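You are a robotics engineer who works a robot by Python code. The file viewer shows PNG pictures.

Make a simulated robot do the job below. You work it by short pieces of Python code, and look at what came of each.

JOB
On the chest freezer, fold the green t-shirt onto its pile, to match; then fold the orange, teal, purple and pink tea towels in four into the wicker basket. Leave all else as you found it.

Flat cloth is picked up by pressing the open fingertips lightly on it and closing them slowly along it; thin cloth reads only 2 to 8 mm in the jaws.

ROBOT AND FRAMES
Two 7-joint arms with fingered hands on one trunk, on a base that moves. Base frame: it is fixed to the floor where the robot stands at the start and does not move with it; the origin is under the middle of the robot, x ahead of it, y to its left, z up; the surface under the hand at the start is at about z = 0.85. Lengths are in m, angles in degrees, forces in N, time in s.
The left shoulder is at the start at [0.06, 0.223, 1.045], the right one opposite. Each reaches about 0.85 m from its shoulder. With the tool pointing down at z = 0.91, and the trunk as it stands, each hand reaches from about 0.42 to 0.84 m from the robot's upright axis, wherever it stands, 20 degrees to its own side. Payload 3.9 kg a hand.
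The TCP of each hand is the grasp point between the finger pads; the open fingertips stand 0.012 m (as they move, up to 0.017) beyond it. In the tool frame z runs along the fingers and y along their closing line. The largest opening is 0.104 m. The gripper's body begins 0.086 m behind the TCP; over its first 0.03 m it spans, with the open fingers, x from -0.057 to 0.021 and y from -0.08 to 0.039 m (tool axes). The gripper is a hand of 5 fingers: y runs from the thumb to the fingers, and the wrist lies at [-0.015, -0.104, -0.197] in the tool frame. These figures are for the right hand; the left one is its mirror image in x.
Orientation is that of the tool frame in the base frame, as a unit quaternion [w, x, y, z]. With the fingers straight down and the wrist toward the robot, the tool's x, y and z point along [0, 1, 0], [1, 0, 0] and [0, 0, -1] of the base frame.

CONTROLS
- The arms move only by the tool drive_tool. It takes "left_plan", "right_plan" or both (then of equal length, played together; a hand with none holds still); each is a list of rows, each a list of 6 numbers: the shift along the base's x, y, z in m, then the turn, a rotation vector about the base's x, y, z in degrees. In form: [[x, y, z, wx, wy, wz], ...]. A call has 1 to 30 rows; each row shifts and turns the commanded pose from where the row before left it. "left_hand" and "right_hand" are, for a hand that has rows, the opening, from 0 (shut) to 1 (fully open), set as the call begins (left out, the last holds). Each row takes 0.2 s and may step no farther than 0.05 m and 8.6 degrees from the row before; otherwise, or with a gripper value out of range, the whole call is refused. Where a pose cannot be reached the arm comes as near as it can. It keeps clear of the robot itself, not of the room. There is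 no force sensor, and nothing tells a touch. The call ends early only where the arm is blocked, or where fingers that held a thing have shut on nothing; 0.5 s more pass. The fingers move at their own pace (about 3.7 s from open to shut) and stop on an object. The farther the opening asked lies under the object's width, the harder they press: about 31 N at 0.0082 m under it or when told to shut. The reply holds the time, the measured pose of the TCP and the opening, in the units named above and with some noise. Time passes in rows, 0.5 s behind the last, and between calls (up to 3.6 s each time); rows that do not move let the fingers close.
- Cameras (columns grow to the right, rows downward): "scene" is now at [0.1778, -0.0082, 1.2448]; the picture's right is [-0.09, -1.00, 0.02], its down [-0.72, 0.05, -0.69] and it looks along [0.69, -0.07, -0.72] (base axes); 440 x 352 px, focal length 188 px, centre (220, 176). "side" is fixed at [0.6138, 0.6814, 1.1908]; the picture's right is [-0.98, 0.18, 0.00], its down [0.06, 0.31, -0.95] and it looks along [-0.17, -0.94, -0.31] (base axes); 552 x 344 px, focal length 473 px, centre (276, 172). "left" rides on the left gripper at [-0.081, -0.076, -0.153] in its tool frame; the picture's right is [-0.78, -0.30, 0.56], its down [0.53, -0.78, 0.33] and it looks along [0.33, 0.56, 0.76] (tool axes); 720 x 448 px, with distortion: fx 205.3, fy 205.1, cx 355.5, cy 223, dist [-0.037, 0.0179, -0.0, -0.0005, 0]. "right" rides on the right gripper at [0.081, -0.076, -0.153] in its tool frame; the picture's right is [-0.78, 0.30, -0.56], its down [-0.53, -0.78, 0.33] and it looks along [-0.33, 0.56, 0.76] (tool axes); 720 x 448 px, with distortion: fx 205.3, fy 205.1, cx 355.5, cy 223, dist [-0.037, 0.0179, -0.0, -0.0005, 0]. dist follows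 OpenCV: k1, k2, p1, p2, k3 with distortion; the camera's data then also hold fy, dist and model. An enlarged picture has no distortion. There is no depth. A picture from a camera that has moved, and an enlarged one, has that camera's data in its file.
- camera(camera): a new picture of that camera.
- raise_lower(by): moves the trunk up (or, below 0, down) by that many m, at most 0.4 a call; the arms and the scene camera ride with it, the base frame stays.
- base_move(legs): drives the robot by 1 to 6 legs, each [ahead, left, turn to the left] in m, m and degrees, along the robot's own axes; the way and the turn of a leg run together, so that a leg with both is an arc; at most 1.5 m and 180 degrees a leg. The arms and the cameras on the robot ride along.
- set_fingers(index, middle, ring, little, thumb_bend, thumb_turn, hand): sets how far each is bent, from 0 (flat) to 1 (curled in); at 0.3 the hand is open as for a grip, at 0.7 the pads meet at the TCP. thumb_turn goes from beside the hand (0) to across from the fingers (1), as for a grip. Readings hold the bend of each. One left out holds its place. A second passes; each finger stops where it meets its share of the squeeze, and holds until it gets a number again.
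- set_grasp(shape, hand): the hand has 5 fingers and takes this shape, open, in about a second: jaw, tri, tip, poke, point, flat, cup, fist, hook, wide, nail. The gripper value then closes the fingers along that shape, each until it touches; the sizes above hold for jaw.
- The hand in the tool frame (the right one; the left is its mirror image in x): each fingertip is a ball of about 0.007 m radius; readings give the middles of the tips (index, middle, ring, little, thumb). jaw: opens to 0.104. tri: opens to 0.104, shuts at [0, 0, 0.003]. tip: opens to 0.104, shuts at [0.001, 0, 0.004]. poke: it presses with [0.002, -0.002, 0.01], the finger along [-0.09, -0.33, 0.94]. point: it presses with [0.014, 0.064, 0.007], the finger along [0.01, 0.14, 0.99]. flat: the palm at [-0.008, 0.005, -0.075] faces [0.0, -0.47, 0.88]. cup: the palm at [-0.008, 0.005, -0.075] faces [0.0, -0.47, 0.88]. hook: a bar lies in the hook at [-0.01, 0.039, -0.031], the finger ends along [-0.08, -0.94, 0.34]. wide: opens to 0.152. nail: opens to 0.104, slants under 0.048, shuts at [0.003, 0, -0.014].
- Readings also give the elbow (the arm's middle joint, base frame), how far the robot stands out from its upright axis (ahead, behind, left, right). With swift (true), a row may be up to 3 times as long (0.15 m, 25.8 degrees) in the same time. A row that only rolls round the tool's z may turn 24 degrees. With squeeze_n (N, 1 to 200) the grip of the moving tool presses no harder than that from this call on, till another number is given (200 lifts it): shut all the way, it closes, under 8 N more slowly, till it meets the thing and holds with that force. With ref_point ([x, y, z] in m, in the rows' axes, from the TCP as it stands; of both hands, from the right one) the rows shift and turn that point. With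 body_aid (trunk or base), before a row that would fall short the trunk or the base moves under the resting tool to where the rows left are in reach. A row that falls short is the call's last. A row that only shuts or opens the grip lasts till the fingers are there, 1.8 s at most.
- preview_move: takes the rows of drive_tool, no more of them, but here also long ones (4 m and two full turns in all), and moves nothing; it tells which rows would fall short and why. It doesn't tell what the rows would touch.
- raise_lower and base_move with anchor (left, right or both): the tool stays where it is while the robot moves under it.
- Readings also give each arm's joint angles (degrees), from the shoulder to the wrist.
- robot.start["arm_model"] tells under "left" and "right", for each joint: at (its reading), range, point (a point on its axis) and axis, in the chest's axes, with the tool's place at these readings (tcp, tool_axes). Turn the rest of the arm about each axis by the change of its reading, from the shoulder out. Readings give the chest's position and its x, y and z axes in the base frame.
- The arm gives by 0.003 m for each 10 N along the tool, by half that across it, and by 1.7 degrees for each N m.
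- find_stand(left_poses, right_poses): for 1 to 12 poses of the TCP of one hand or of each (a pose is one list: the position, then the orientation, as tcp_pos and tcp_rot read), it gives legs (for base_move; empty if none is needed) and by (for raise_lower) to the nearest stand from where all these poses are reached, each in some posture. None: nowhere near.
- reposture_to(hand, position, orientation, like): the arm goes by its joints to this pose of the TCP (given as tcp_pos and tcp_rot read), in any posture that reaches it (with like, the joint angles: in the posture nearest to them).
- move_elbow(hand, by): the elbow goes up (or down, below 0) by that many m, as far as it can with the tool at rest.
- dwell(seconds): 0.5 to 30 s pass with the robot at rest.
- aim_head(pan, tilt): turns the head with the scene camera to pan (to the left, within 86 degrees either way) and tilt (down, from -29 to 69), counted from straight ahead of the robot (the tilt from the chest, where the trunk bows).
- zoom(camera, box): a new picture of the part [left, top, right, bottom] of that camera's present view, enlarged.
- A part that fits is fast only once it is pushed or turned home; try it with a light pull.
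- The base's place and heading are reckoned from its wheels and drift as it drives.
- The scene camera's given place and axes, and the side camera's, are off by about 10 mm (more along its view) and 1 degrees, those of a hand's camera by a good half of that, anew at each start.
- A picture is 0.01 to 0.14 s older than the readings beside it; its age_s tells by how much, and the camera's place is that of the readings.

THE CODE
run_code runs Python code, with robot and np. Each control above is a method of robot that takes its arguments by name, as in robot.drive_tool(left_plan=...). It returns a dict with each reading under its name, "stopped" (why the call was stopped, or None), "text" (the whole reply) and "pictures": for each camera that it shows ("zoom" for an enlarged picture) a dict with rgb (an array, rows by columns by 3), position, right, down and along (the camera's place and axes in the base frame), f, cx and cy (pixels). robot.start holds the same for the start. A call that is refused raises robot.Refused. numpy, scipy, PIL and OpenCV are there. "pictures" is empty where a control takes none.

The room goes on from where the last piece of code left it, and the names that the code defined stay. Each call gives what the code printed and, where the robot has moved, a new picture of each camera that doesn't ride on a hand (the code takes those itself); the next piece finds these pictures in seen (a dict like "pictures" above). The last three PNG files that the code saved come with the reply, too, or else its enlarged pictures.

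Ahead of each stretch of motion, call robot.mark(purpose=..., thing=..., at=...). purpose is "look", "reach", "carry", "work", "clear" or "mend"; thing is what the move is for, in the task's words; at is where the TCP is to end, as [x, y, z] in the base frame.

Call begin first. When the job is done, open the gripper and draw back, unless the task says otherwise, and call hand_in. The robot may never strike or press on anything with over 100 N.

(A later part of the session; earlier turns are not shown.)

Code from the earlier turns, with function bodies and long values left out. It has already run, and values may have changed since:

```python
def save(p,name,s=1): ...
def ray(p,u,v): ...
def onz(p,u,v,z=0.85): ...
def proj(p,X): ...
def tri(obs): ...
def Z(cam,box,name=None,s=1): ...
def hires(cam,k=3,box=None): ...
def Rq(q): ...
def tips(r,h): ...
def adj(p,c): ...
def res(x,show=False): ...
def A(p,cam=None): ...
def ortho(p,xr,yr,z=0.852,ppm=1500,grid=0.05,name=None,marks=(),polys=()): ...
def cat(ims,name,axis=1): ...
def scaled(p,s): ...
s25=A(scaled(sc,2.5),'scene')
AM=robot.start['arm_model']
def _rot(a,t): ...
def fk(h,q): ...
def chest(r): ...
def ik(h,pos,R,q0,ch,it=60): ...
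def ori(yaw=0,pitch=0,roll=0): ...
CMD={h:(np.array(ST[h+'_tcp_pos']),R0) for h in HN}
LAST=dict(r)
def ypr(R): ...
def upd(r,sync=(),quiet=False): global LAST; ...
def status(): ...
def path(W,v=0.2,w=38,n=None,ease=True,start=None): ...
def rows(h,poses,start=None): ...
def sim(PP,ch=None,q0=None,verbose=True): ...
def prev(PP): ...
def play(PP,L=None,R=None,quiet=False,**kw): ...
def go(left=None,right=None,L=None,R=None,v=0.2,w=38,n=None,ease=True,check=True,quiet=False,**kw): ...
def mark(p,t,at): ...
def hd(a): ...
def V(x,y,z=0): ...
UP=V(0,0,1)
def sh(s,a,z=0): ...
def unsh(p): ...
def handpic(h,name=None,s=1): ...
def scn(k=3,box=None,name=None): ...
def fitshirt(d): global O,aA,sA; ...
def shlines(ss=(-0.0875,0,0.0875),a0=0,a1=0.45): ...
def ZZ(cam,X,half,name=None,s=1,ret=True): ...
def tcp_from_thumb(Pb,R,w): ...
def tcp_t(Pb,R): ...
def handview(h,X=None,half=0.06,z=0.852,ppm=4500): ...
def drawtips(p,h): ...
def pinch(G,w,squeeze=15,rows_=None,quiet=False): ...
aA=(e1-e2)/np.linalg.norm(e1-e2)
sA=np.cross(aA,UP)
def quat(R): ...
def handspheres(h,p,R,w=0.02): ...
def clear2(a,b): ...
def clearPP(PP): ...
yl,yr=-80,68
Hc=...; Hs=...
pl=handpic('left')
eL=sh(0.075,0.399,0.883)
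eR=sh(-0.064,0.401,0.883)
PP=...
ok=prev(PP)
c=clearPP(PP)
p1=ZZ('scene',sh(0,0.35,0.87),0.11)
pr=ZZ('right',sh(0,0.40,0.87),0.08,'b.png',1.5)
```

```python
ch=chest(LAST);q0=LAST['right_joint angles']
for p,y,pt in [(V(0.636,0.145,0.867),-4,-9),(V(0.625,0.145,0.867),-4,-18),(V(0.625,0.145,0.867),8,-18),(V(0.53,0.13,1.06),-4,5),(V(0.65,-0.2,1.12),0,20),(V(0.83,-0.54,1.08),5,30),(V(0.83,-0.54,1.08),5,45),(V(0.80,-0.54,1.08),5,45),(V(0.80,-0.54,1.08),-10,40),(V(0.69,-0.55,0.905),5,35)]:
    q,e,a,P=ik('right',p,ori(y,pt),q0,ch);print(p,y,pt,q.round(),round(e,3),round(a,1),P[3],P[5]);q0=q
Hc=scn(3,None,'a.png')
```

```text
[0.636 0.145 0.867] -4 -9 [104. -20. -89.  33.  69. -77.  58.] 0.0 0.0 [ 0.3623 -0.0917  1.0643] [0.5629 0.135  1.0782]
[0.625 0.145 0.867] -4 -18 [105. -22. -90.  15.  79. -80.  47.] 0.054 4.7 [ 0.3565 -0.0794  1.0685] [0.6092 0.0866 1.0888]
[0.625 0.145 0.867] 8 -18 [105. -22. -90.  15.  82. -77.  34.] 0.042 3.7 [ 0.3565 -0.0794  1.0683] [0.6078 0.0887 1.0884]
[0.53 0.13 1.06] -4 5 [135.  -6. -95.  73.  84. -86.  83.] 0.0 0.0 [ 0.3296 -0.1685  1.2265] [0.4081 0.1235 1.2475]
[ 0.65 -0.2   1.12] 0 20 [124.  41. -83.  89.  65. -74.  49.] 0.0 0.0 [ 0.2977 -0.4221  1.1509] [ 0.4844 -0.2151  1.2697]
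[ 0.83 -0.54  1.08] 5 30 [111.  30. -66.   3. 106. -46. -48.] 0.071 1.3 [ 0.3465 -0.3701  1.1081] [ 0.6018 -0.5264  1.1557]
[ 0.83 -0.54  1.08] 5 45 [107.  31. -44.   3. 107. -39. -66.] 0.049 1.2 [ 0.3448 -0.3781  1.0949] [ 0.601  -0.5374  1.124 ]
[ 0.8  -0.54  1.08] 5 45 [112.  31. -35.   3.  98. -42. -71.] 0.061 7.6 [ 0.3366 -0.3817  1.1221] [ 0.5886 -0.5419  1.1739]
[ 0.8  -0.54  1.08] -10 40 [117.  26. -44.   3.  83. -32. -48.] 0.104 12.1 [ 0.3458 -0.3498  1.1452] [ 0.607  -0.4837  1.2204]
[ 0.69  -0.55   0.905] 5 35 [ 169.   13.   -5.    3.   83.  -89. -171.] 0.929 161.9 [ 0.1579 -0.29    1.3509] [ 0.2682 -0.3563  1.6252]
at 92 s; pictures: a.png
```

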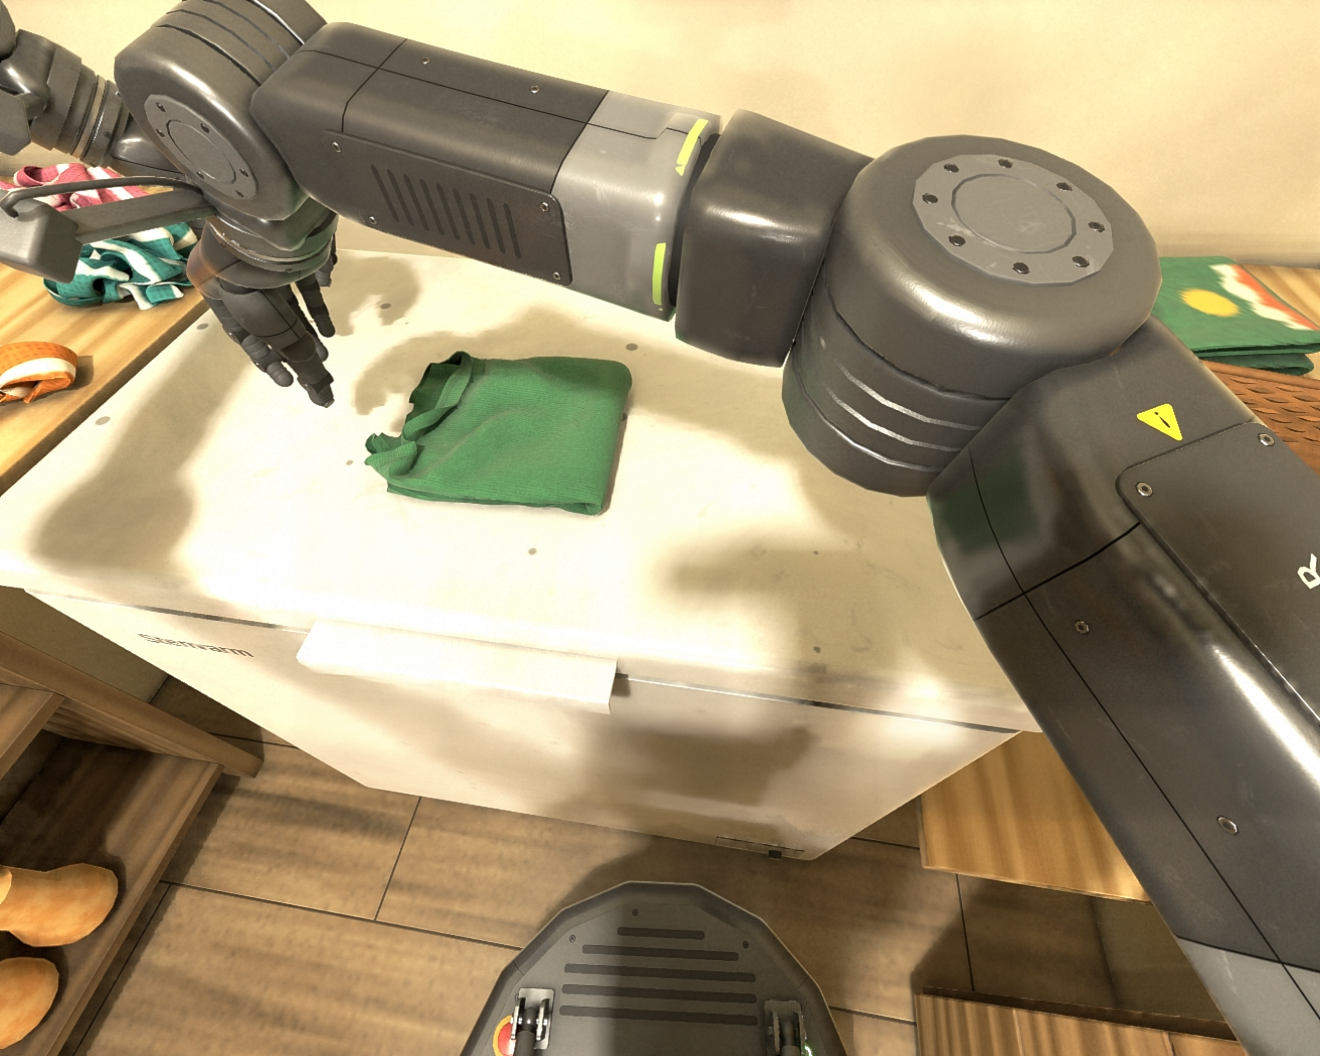

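```python
for h in AM: AM[h]['lim']=np.array(AM[h]['range'],float);AM[h]['lim'][3,0]=14
print('dresser top corner',tri([(Hc,918,990),(Hs,757,337)]),onz(Hc,918,990,.82),onz(Hc,1320,1046,.82))
print('lower shelf corner',[onz(Hc,921,864,z) for z in (0.4,0.5,0.6)],tri([(Hc,921,864),(s25,742,762)]))
print('base outline',[onz(Hc,*uv,0.28)[:2] for uv in [(660,881),(760,920),(815,1000),(838,1056),(560,910),(490,1000),(463,1056)]])
print('freezer foot',onz(Hc,815,860,0.0),onz(Hc,370,787,0.0),'rack foot',onz(Hc,255,777,0))
print(robot.find_stand(right_poses=[[0.83,-0.54,1.08]+quat(ori(5,42)),[0.69,-0.55,0.905]+quat(ori(5,35))])['text'])
print(robot.find_stand(right_poses=[[0.83,-0.54,1.08]+quat(ori(5,42)),[0.69,-0.55,0.905]+quat(ori(5,35)),[0.63,0.145,0.867]+quat(ori(-4,-10))])['text'])
```

```text
dresser top corner (array([ 0.2087, -0.142 ,  0.8954]), [[27.7, -111.0], [51.2, 10.9]]) [ 0.1623 -0.1448  0.82  ] [ 0.1476 -0.3545  0.82  ]
lower shelf corner [array([ 0.2759, -0.3265,  0.4   ]), array([ 0.2635, -0.2871,  0.5   ]), array([ 0.2512, -0.2476,  0.6   ])] (array([ 0.2719, -0.318 ,  0.4229]), [[0.6, 1.1], [-0.6, -0.9]])
base outline [array([0.2543, 0.0036]), array([ 0.2142, -0.1361]), array([ 0.1319, -0.2015]), array([ 0.0797, -0.2233]), array([0.2144, 0.1412]), array([0.1149, 0.2173]), array([0.0609, 0.2389])]
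freezer foot [ 0.3237 -0.2861  0.    ] [0.416  0.5968 0.    ] rack foot [0.4252 0.838  0.    ]
legs: None
by: None
legs: None
by: None
at 92 s; pictures: scene, side
```

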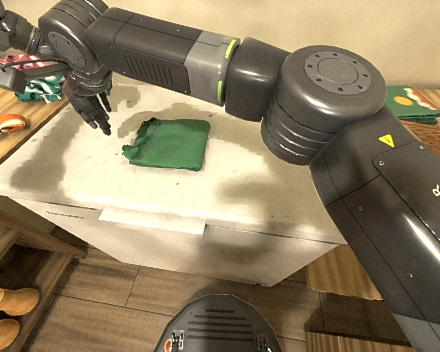

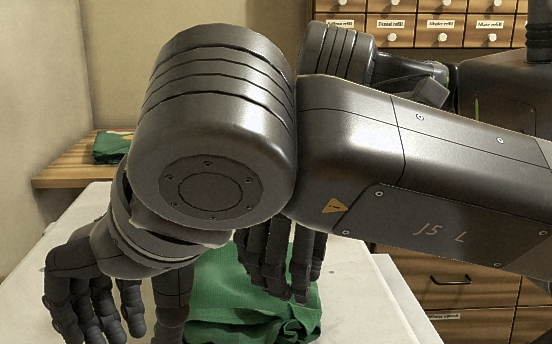

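```python
w=0.042;Rg=ori(-3,-8)
Pf=V(0.663,0.146,0.8505)
gR=Pf+0.007*UP-Rg.apply([0,w/2+0.0075,0.004]);print(gR)
mark('reach','green t-shirt',gR)
PP=path({'right':[(V(0.57,0.20,0.955),ori(25,0)),(gR+V(-0.005,0.005,0.065),ori(0,-4)),(gR+0.04*UP,Rg)]})
sim(PP);ok=prev(PP);c=clearPP(PP)
if ok and c>0.012:
    play(PP,R=w/0.104)
    cat([handview('right',z=0.865),handview('right',z=0.854)],'a.png')
    X=V(0.645,0.146,0.865);p2=ZZ('left',X,0.07,'b.png',1.3);p3=ZZ('side',X,0.07,'c.png',1.5)
```

```text
[0.6354 0.1474 0.8654]
right rows 9 worst 0.0 at 5 margin 3 (8, 2) end q [108. -20. -90.  32.  72. -79.  57.] elbow [ 0.36 -0.09  1.09]
PREVIEW every row is in reach
hand-hand clearance 0.07 at 0
INFO: ["right joints allow a turn about the tool's z of: [0.0, -60.0]"]
L [0.6551 0.3567 0.9507] err mm [-0.8 -1.4  0.7] ypr [-55.1   4.1   0. ] w 0.0275 tipz [0.9409 0.9415 0.9386] q [102, 45, -70, 47, 109, -82, -52]
R [0.6348 0.1475 0.9055] err mm [-0.6  0.1  0.1] ypr [-3.1 -8.   0. ] w 0.0409 tipz [0.8908 0.8909 0.8996] q [110, -19, -94, 34, 77, -78, 58]
t 94.3 base [-0.0015, -0.0002, 0.0] chest [0.0239, 0.0027, 1.0511] bow 10.2
at 94 s; pictures: scene, side, a.png, b.png, c.png
```

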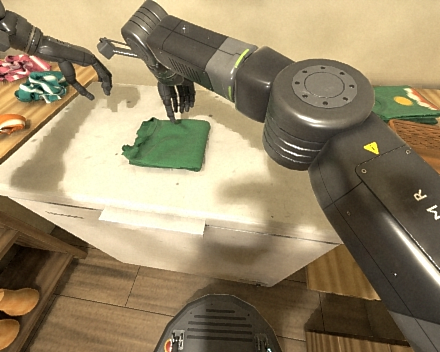

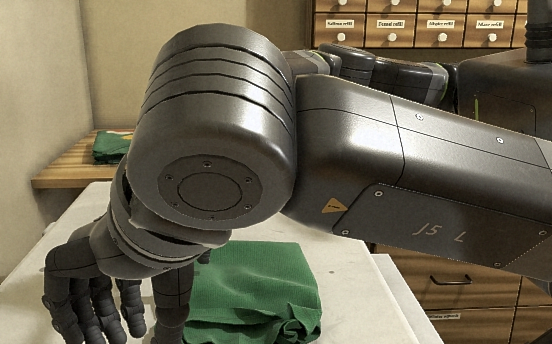

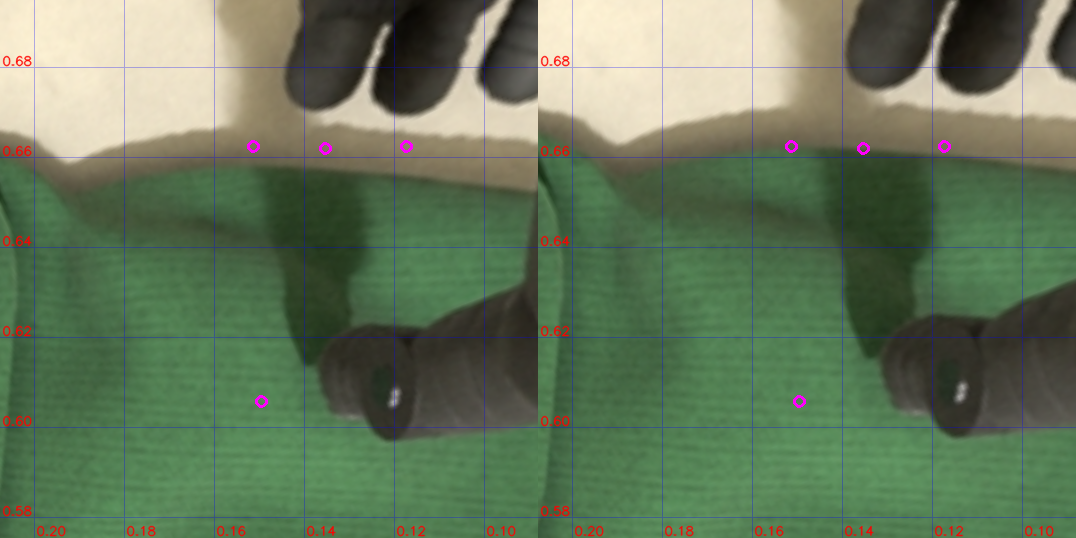

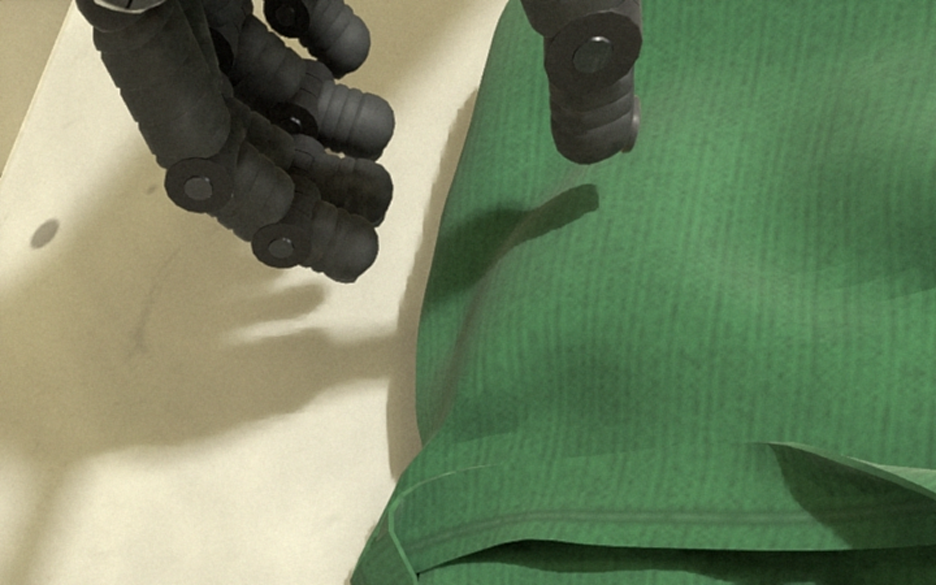

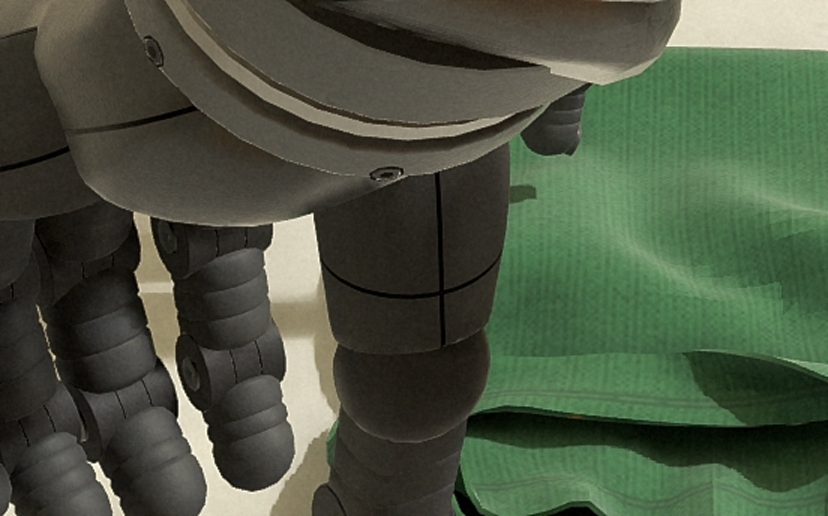

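```python
gR=V(0.640,0.148,0.8645)
PP=path({'right':[(gR+0.018*UP,Rg),(gR,Rg)]},v=0.08);ok=prev(PP)
play(PP)
X=V(0.645,0.146,0.865);p2=ZZ('left',X,0.06)
mark('carry','green t-shirt',V(0.69,-0.55,0.905))
PP=path({'right':[(gR+V(-0.015,0.001,-0.002),ori(-3,-12))]},n=6,ease=False);PP['right']+=[PP['right'][-1]]*3
ok=prev(PP)
play(PP,R=0,squeeze_n=25)
print(np.array(LAST['right_fingertips']))
p3=ZZ('left',X,0.06);cat([p2['rgb'],p3['rgb']],'a.png');_=handpic('right','b.png',1.3)
```

```text
PREVIEW every row is in reach
INFO: ["right joints allow a turn about the tool's z of: [0.0, -60.0]"]
L [0.6546 0.3569 0.951 ] err mm [-1.3 -1.2  1. ] ypr [-55.1   4.2  -0. ] w 0.0275 tipz [0.9413 0.9418 0.9388] q [102, 45, -70, 47, 109, -82, -53]
R [0.6405 0.1473 0.8665] err mm [ 0.5 -0.7  2. ] ypr [-3.1 -8.   0. ] w 0.0415 tipz [0.8518 0.8519 0.8604] q [106, -20, -95, 32, 74, -74, 59]
t 95.5 base [-0.0015, -0.0002, 0.0] chest [0.0233, 0.0026, 1.0512] bow 10.2
PREVIEW every row is in reach
INFO: ["right joints allow a turn about the tool's z of: [0.0, -60.0]"]
L [0.6546 0.3569 0.9507] err mm [-1.3 -1.2  0.7] ypr [-55.1   4.1   0. ] w 0.0275 tipz [0.9409 0.9415 0.9386] q [102, 45, -70, 46, 109, -82, -53]
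R [0.6255 0.149  0.8664] err mm [0.5 0.  3.9] ypr [ -3.2 -11.8  -0.2] w 0.0 tipz [0.856  0.8542 0.8601] q [106, -20, -93, 32, 76, -78, 57]
t 97.8 base [-0.0015, -0.0002, 0.0] chest [0.023, 0.0026, 1.0511] bow 10.2
[[ 0.0043  0.0011  0.0032]
 [-0.0109  0.0032  0.0047]
 [-0.028   0.      0.0015]
 [-0.043   0.0026 -0.0115]
 [-0.0011 -0.015   0.0024]]
at 98 s; pictures: scene, side, a.png, b.png
```

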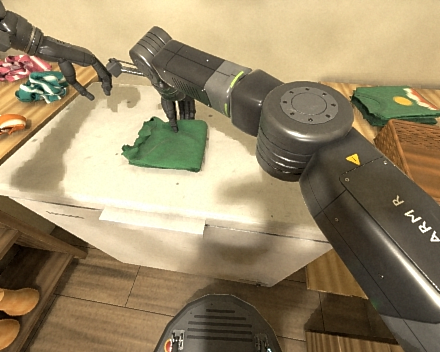

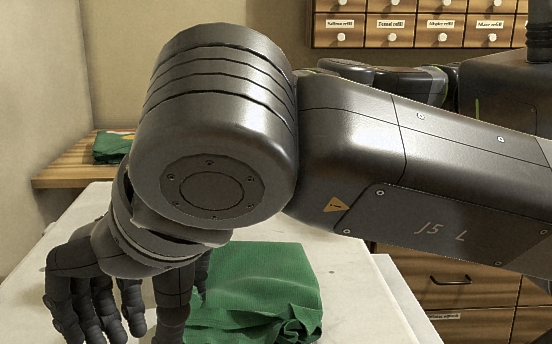

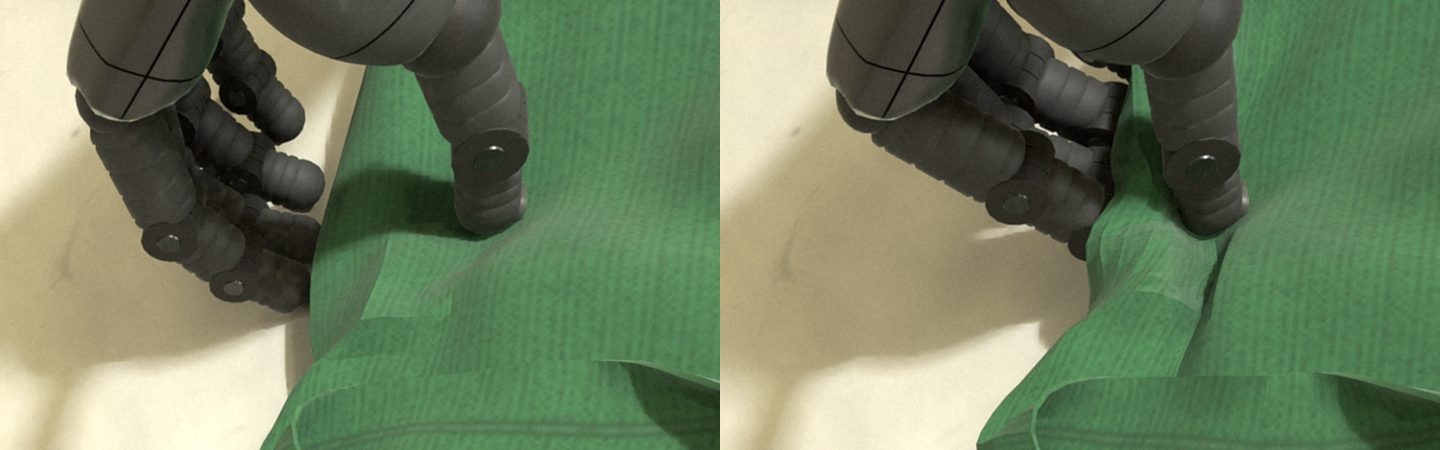

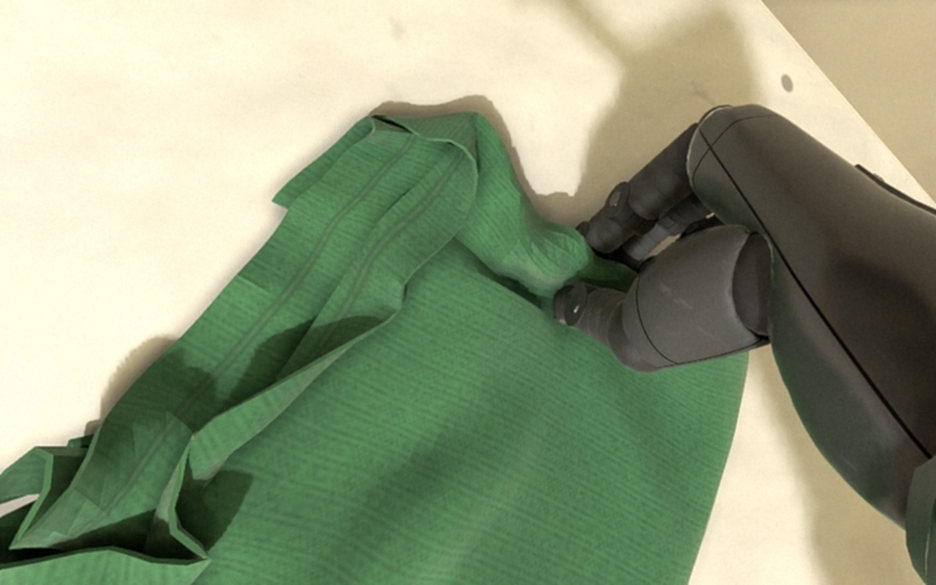

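```python
p=CMD['right'][0]
go(right=[(p+V(-0.005,0,0.025),ori(-3,-8)),(p+V(-0.025,0,0.075),ori(-3,0))],v=0.07)
print(np.array(LAST['right_fingertips'])[[0,1,4]])
X=V(0.60,0.146,0.89);p2=ZZ('left',X,0.09,'a.png',1.5);p3=ZZ('scene',X,0.12,'b.png',1.8)
```

```text
INFO: ["right joints allow a turn about the tool's z of: [20.0, -90.0]"]
L [0.6552 0.3569 0.9505] err mm [-0.7 -1.2  0.5] ypr [-55.1   4.1   0. ] w 0.0275 tipz [0.9407 0.9413 0.9384] q [102, 45, -70, 47, 109, -82, -53]
R [0.5994 0.1493 0.9378] err mm [-0.6  0.3  0.3] ypr [-3.2 -0.2 -0.1] w 0.0 tipz [0.9271 0.9257 0.9279] q [114, -12, -93, 58, 69, -82, 74]
t 100.2 base [-0.0015, -0.0002, 0.0] chest [0.0237, 0.0026, 1.0515] bow 10.2
[[ 0.0076  0.003   0.0037]
 [-0.0106  0.004   0.0051]
 [ 0.     -0.01    0.0029]]
at 101 s; pictures: scene, side, a.png, b.png
```

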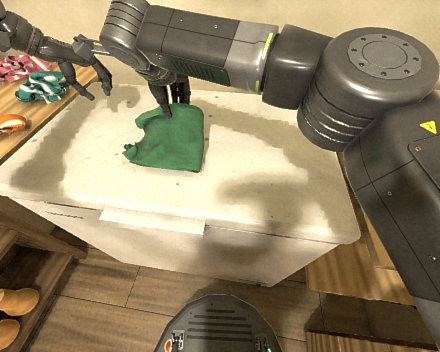

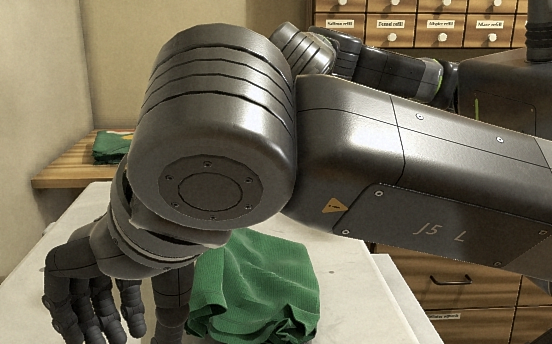

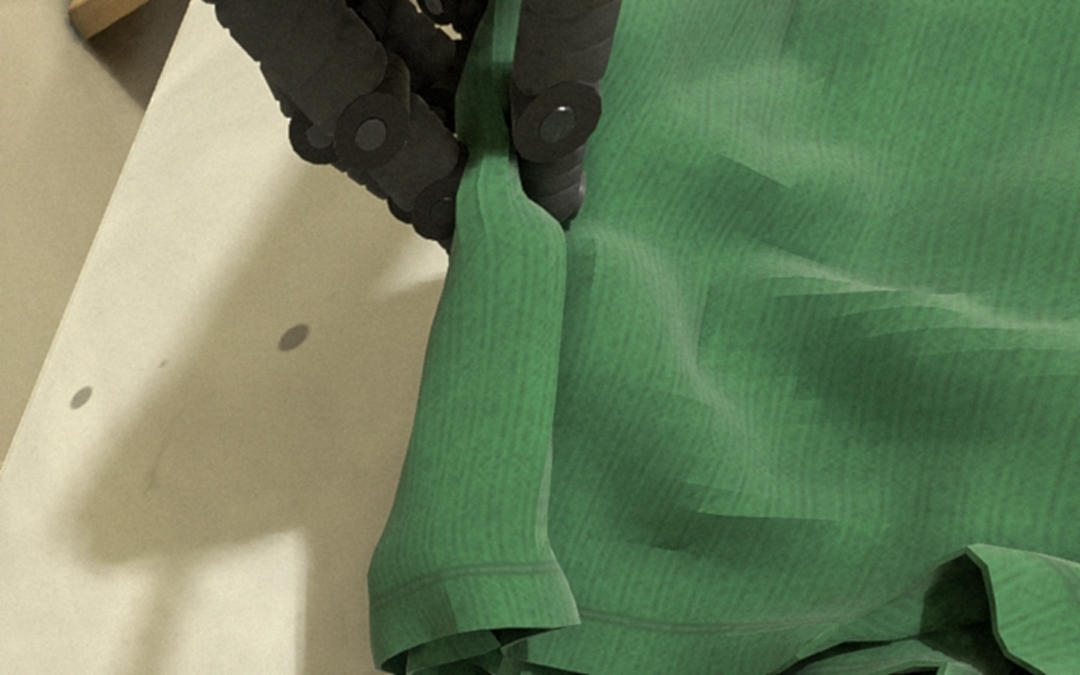

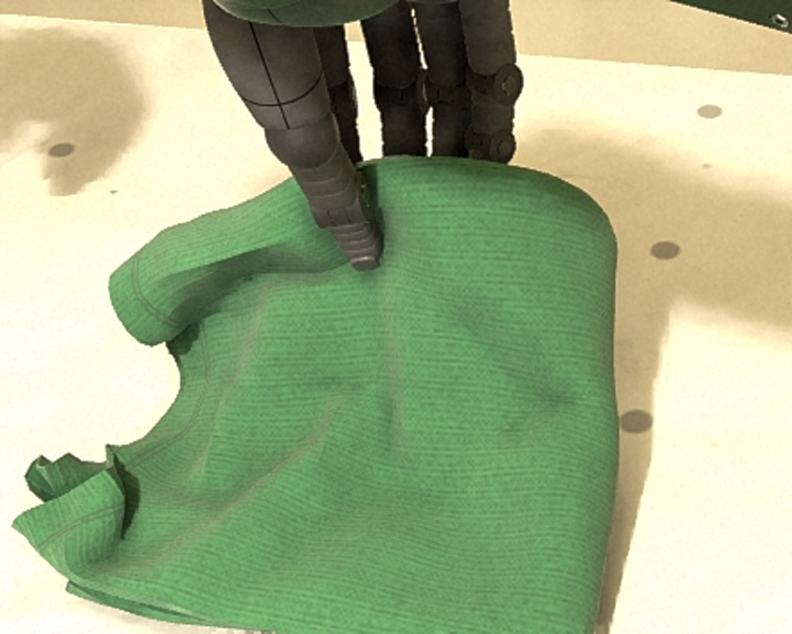

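```python
p=CMD['right'][0]
PP=path({'right':[(V(0.555,0.148,1.0),ori(-3,8)),(V(0.535,0.14,1.06),ori(-3,14)),(V(0.58,0.04,1.10),ori(0,20))],
         'left':[(V(0.63,0.37,0.96),ori(-50,4)),(V(0.59,0.39,0.98),ori(-35,4)),(V(0.54,0.40,1.0),ori(-15,4))]},v=0.1)
sim(PP);ok=prev(PP);c=clearPP(PP)
play(PP)
print(np.array(LAST['right_fingertips'])[[0,1,4]])
X=V(0.58,0.04,1.01);p2=ZZ('side',X,0.13,'a.png',1.8);p3=ZZ('scene',X,0.15,'b.png',1.8)
```

```text
right rows 14 worst 0.0 at 5 margin 12 (0, 2) end q [132.  11. -93.  89.  66. -82.  80.] elbow [ 0.34 -0.27  1.22]
left rows 14 worst 0.0 at 13 margin 33 (0, 4) end q [104.  74. -69.  96.  88. -74.   8.] elbow [0.17 0.53 1.06]
PREVIEW every row is in reach
hand-hand clearance 0.103 at 0
INFO: ["left joints allow a turn about the tool's z of: [90.0, -160.0]", "right joints allow a turn about the tool's z of: [70.0, -130.0]"]
L [0.5391 0.3994 1.0009] err mm [-0.9 -0.6  0.9] ypr [-14.8   4.1   0.2] w 0.0275 tipz [0.9911 0.9917 0.9888] q [108, 74, -73, 96, 89, -74, 8]
R [0.5797 0.04   1.0999] err mm [-0.3  0.  -0.1] ypr [-0.3 19.7  0. ] w 0.0 tipz [1.0904 1.0894 1.0869] q [130, 11, -89, 89, 63, -86, 79]
t 108.3 base [-0.0015, -0.0002, 0.0] chest [0.0226, 0.0021, 1.0514] bow 10.1
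[[ 0.0076  0.003   0.0037]
 [-0.0106  0.004   0.0051]
 [-0.001  -0.0101  0.0028]]
at 109 s; pictures: scene, side, a.png, b.png
```

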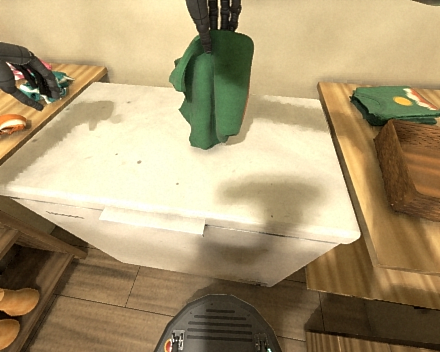

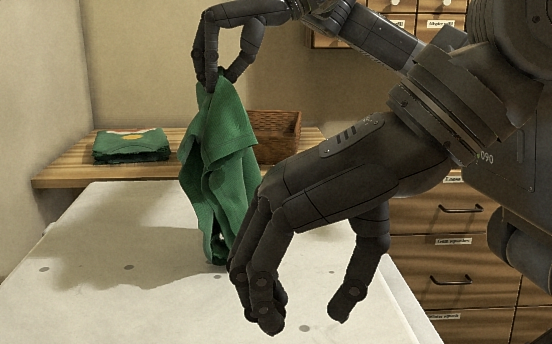

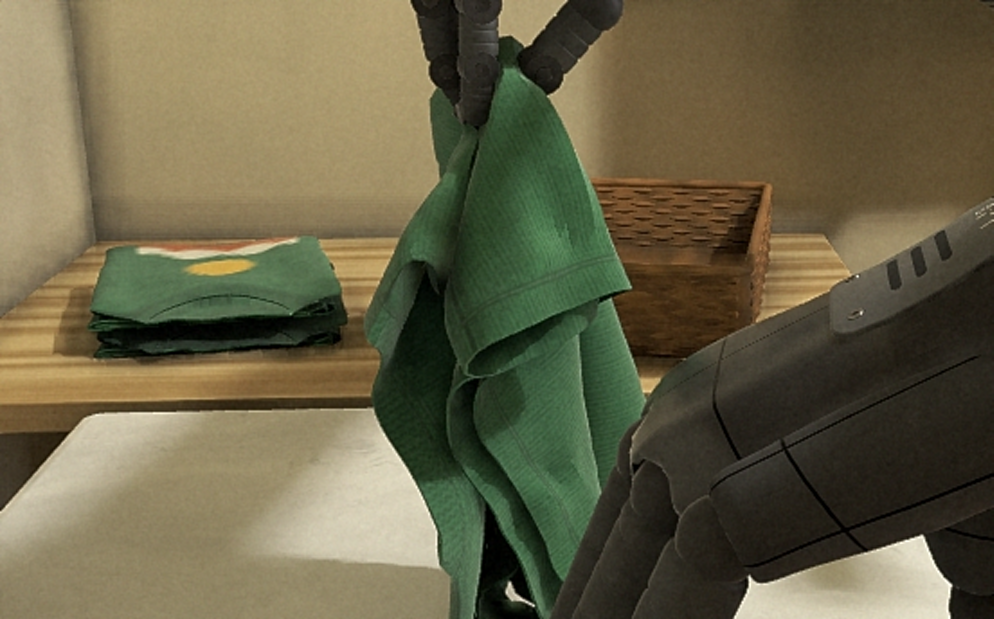

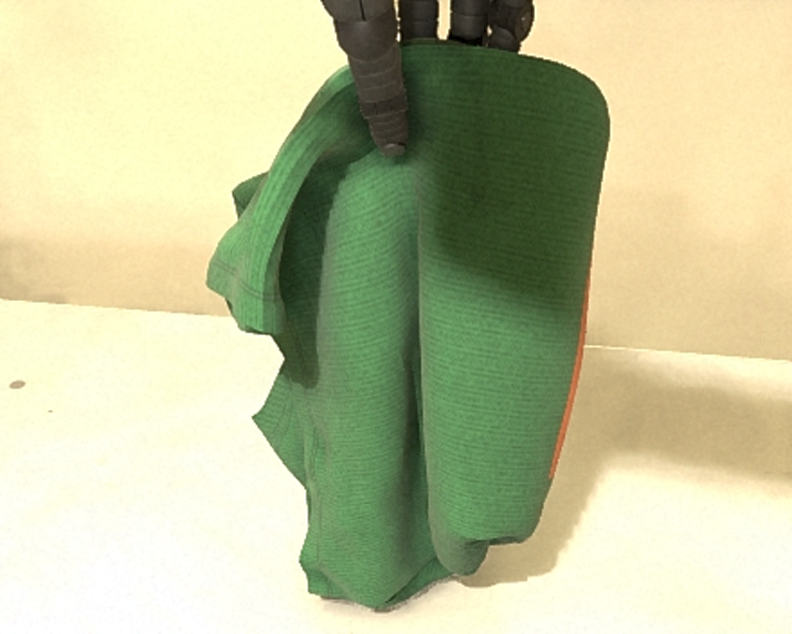

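```python
X=V(0.58,0.06,0.98)
p2=ZZ('side',X,0.14,'a.png',1.8);p3=ZZ('left',X,0.16,'b.png',1.5);p4=hires('right',2);save(p4,'c.png')
```

```text
at 110 s; pictures: a.png, b.png, c.png
```

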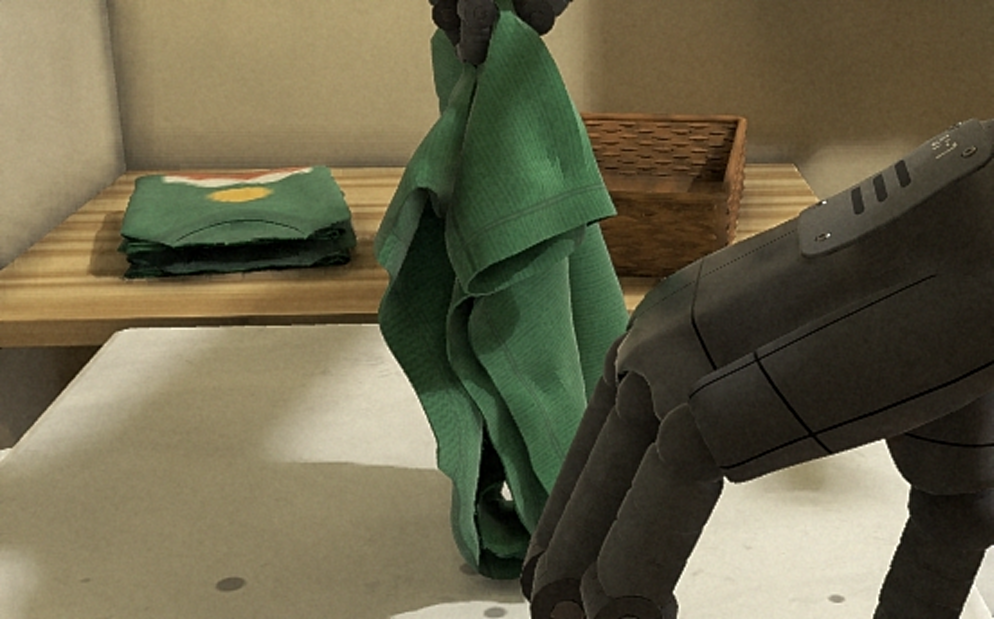

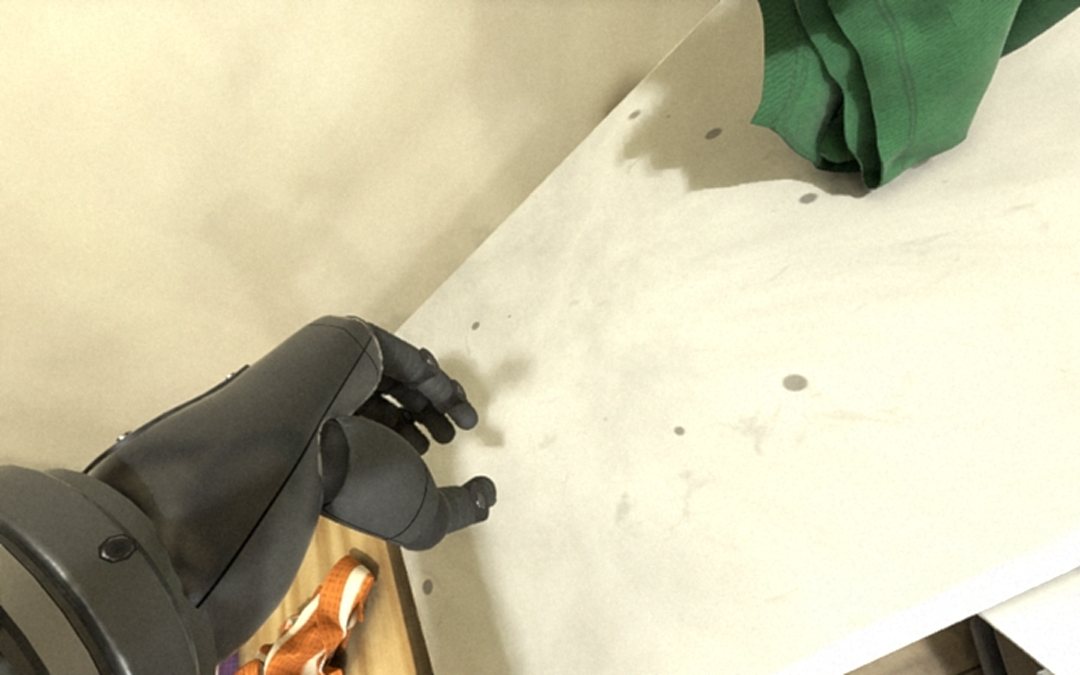

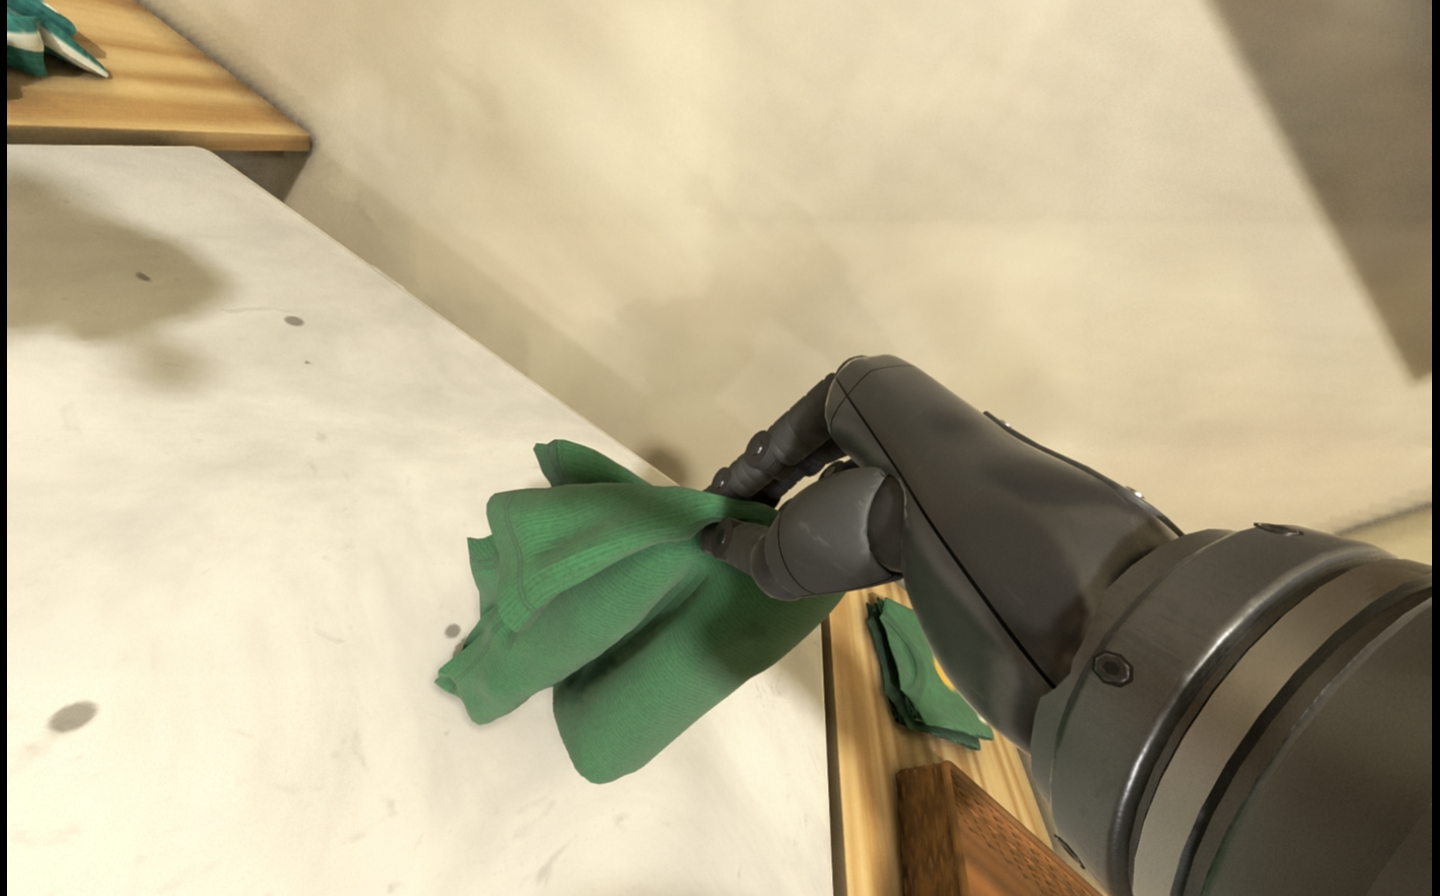

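```python
mark('mend','green t-shirt',V(0.505,-0.015,0.882))
PP=path({'right':[(V(0.65,0.06,1.118),ori(-3,18)),(V(0.70,0.07,1.105),ori(-3,18))]},v=0.14)
PP2=path({'right':[(V(0.675,0.045,1.07),ori(-5,20)),(V(0.64,0.02,1.03),ori(-6,22)),(V(0.59,0.005,0.975),ori(-6,26)),(V(0.54,-0.005,0.92),ori(-6,30)),(V(0.505,-0.012,0.885),ori(-6,32))]},v=0.13,start={'right':PP['right'][-1]})
PP={'right':PP['right']+PP2['right']}
sim(PP);ok=prev(PP)
if ok: play(PP)
X=V(0.59,0.02,0.87);p2=ZZ('side',X,0.09,'a.png',1.8);p3=ZZ('scene',X,0.13,'b.png',1.8);_=ZZ('right',X,0.13,'c.png',1.3)
```

```text
right rows 19 worst 0.0 at 9 margin 16 (5, 2) end q [ 120.   10. -118.  124.   35.  -98.  127.] elbow [ 0.37 -0.26  1.15]
PREVIEW every row is in reach
INFO: ["right joints allow a turn about the tool's z of: [50.0, -90.0]"]
L [0.5394 0.3992 1.0008] err mm [-0.6 -0.8  0.8] ypr [-14.9   4.    0.1] w 0.0275 tipz [0.991  0.9916 0.9887] q [108, 74, -73, 96, 89, -74, 8]
R [ 0.5046 -0.0119  0.885 ] err mm [-0.4  0.1  0. ] ypr [-6.1 32.1 -0.1] w 0.0 tipz [0.8764 0.8758 0.8703] q [113, 14, -111, 124, 30, -103, 120]
t 114.7 base [-0.0015, -0.0002, 0.0] chest [0.0229, 0.002, 1.0508] bow 10.2
at 115 s; pictures: scene, side, a.png, b.png, c.png
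```

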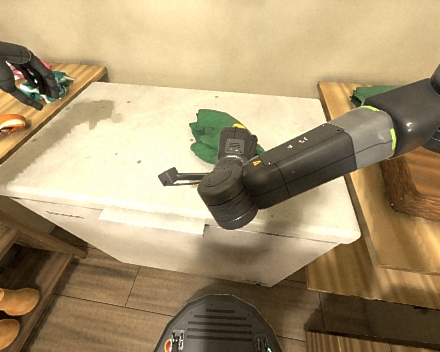

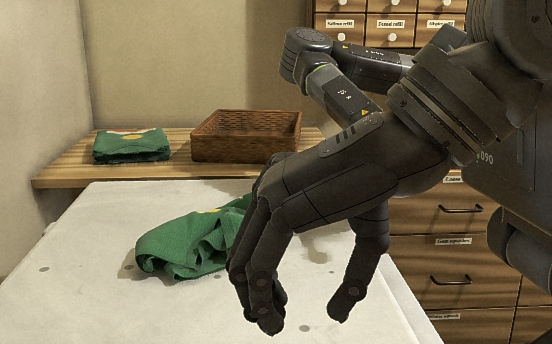

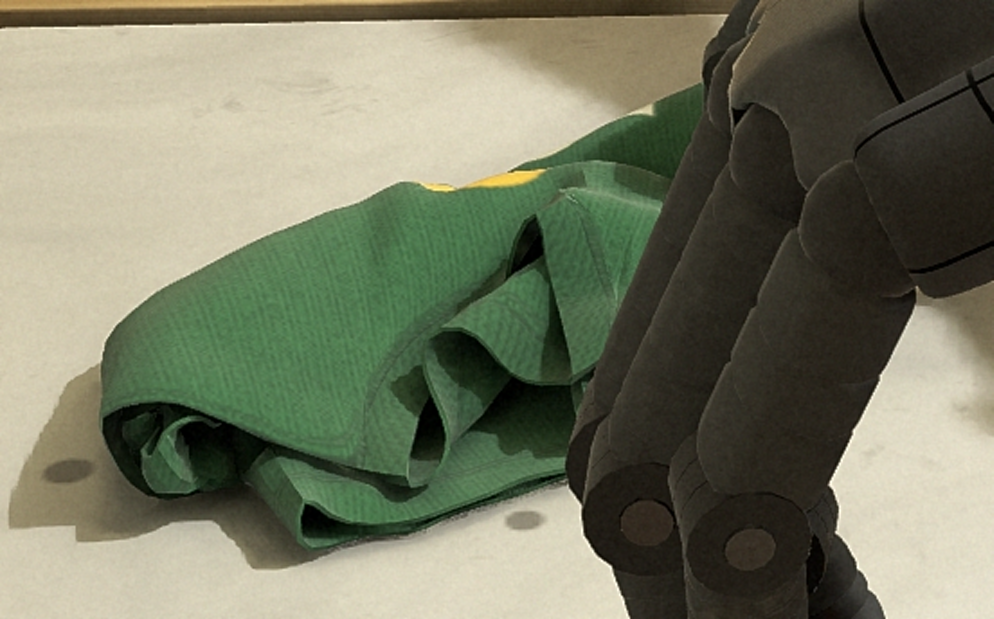

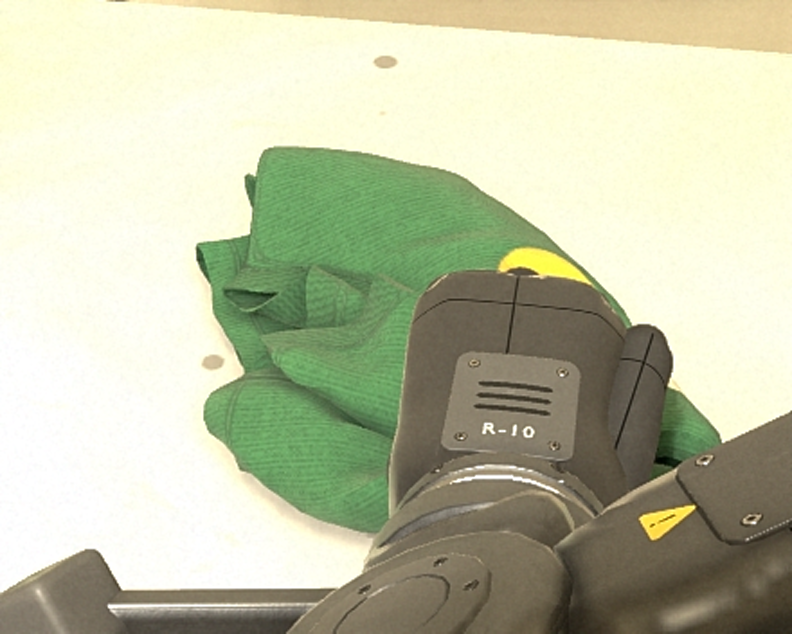

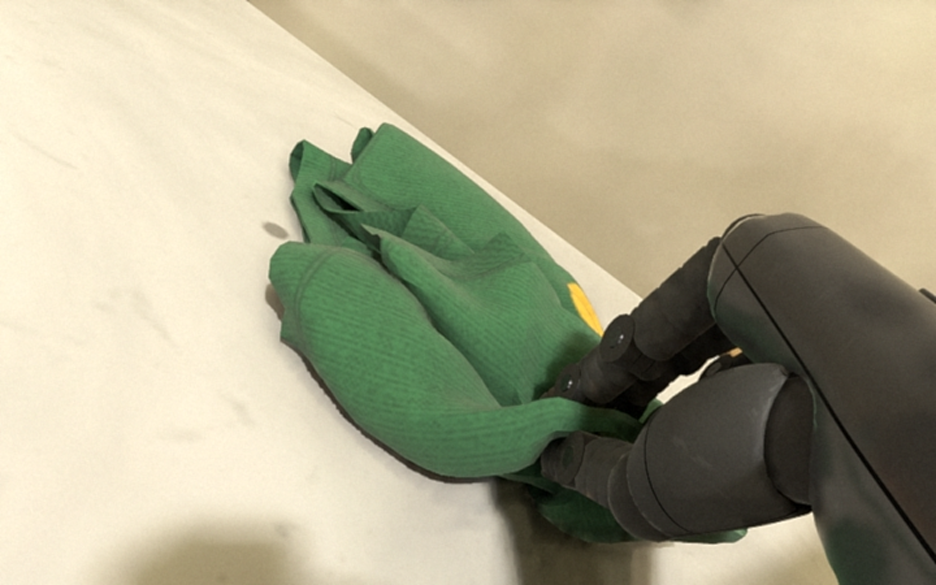

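```python
mark('mend','green t-shirt',V(0.56,0.19,0.95))
go(left=[(V(0.55,0.28,0.98),ori(-40,4)),(V(0.56,0.20,0.95),ori(-55,4))],L=0.45)
X=V(0.60,0.05,0.87);p2=ZZ('side',X,0.08,'a.png',2);p3=ZZ('left',X,0.11,'b.png',1.7);p4=ZZ('scene',X,0.13)
pr=ZZ('right',X,0.13)
cat([ortho(p,(0.44,0.74),(-0.12,0.16),0.875,1700,0.02) for p in (p4,pr,p3)],'c.png')
```

```text
INFO: ["left joints allow a turn about the tool's z of: [130.0, -200.0]"]
L [0.5586 0.199  0.9506] err mm [-1.4 -1.   0.6] ypr [-54.9   4.    0.2] w 0.0464 tipz [0.9417 0.9416 0.9384] q [102, 54, -75, 94, 102, -66, -15]
R [ 0.5044 -0.0117  0.8853] err mm [-0.6  0.3  0.3] ypr [-6.1 32.1 -0.1] w 0.0 tipz [0.8767 0.8761 0.8706] q [113, 13, -111, 124, 30, -103, 120]
t 116.5 base [-0.0015, -0.0002, 0.0] chest [0.023, 0.0014, 1.051] bow 10.2
at 117 s; pictures: scene, side, a.png, b.png, c.png
```

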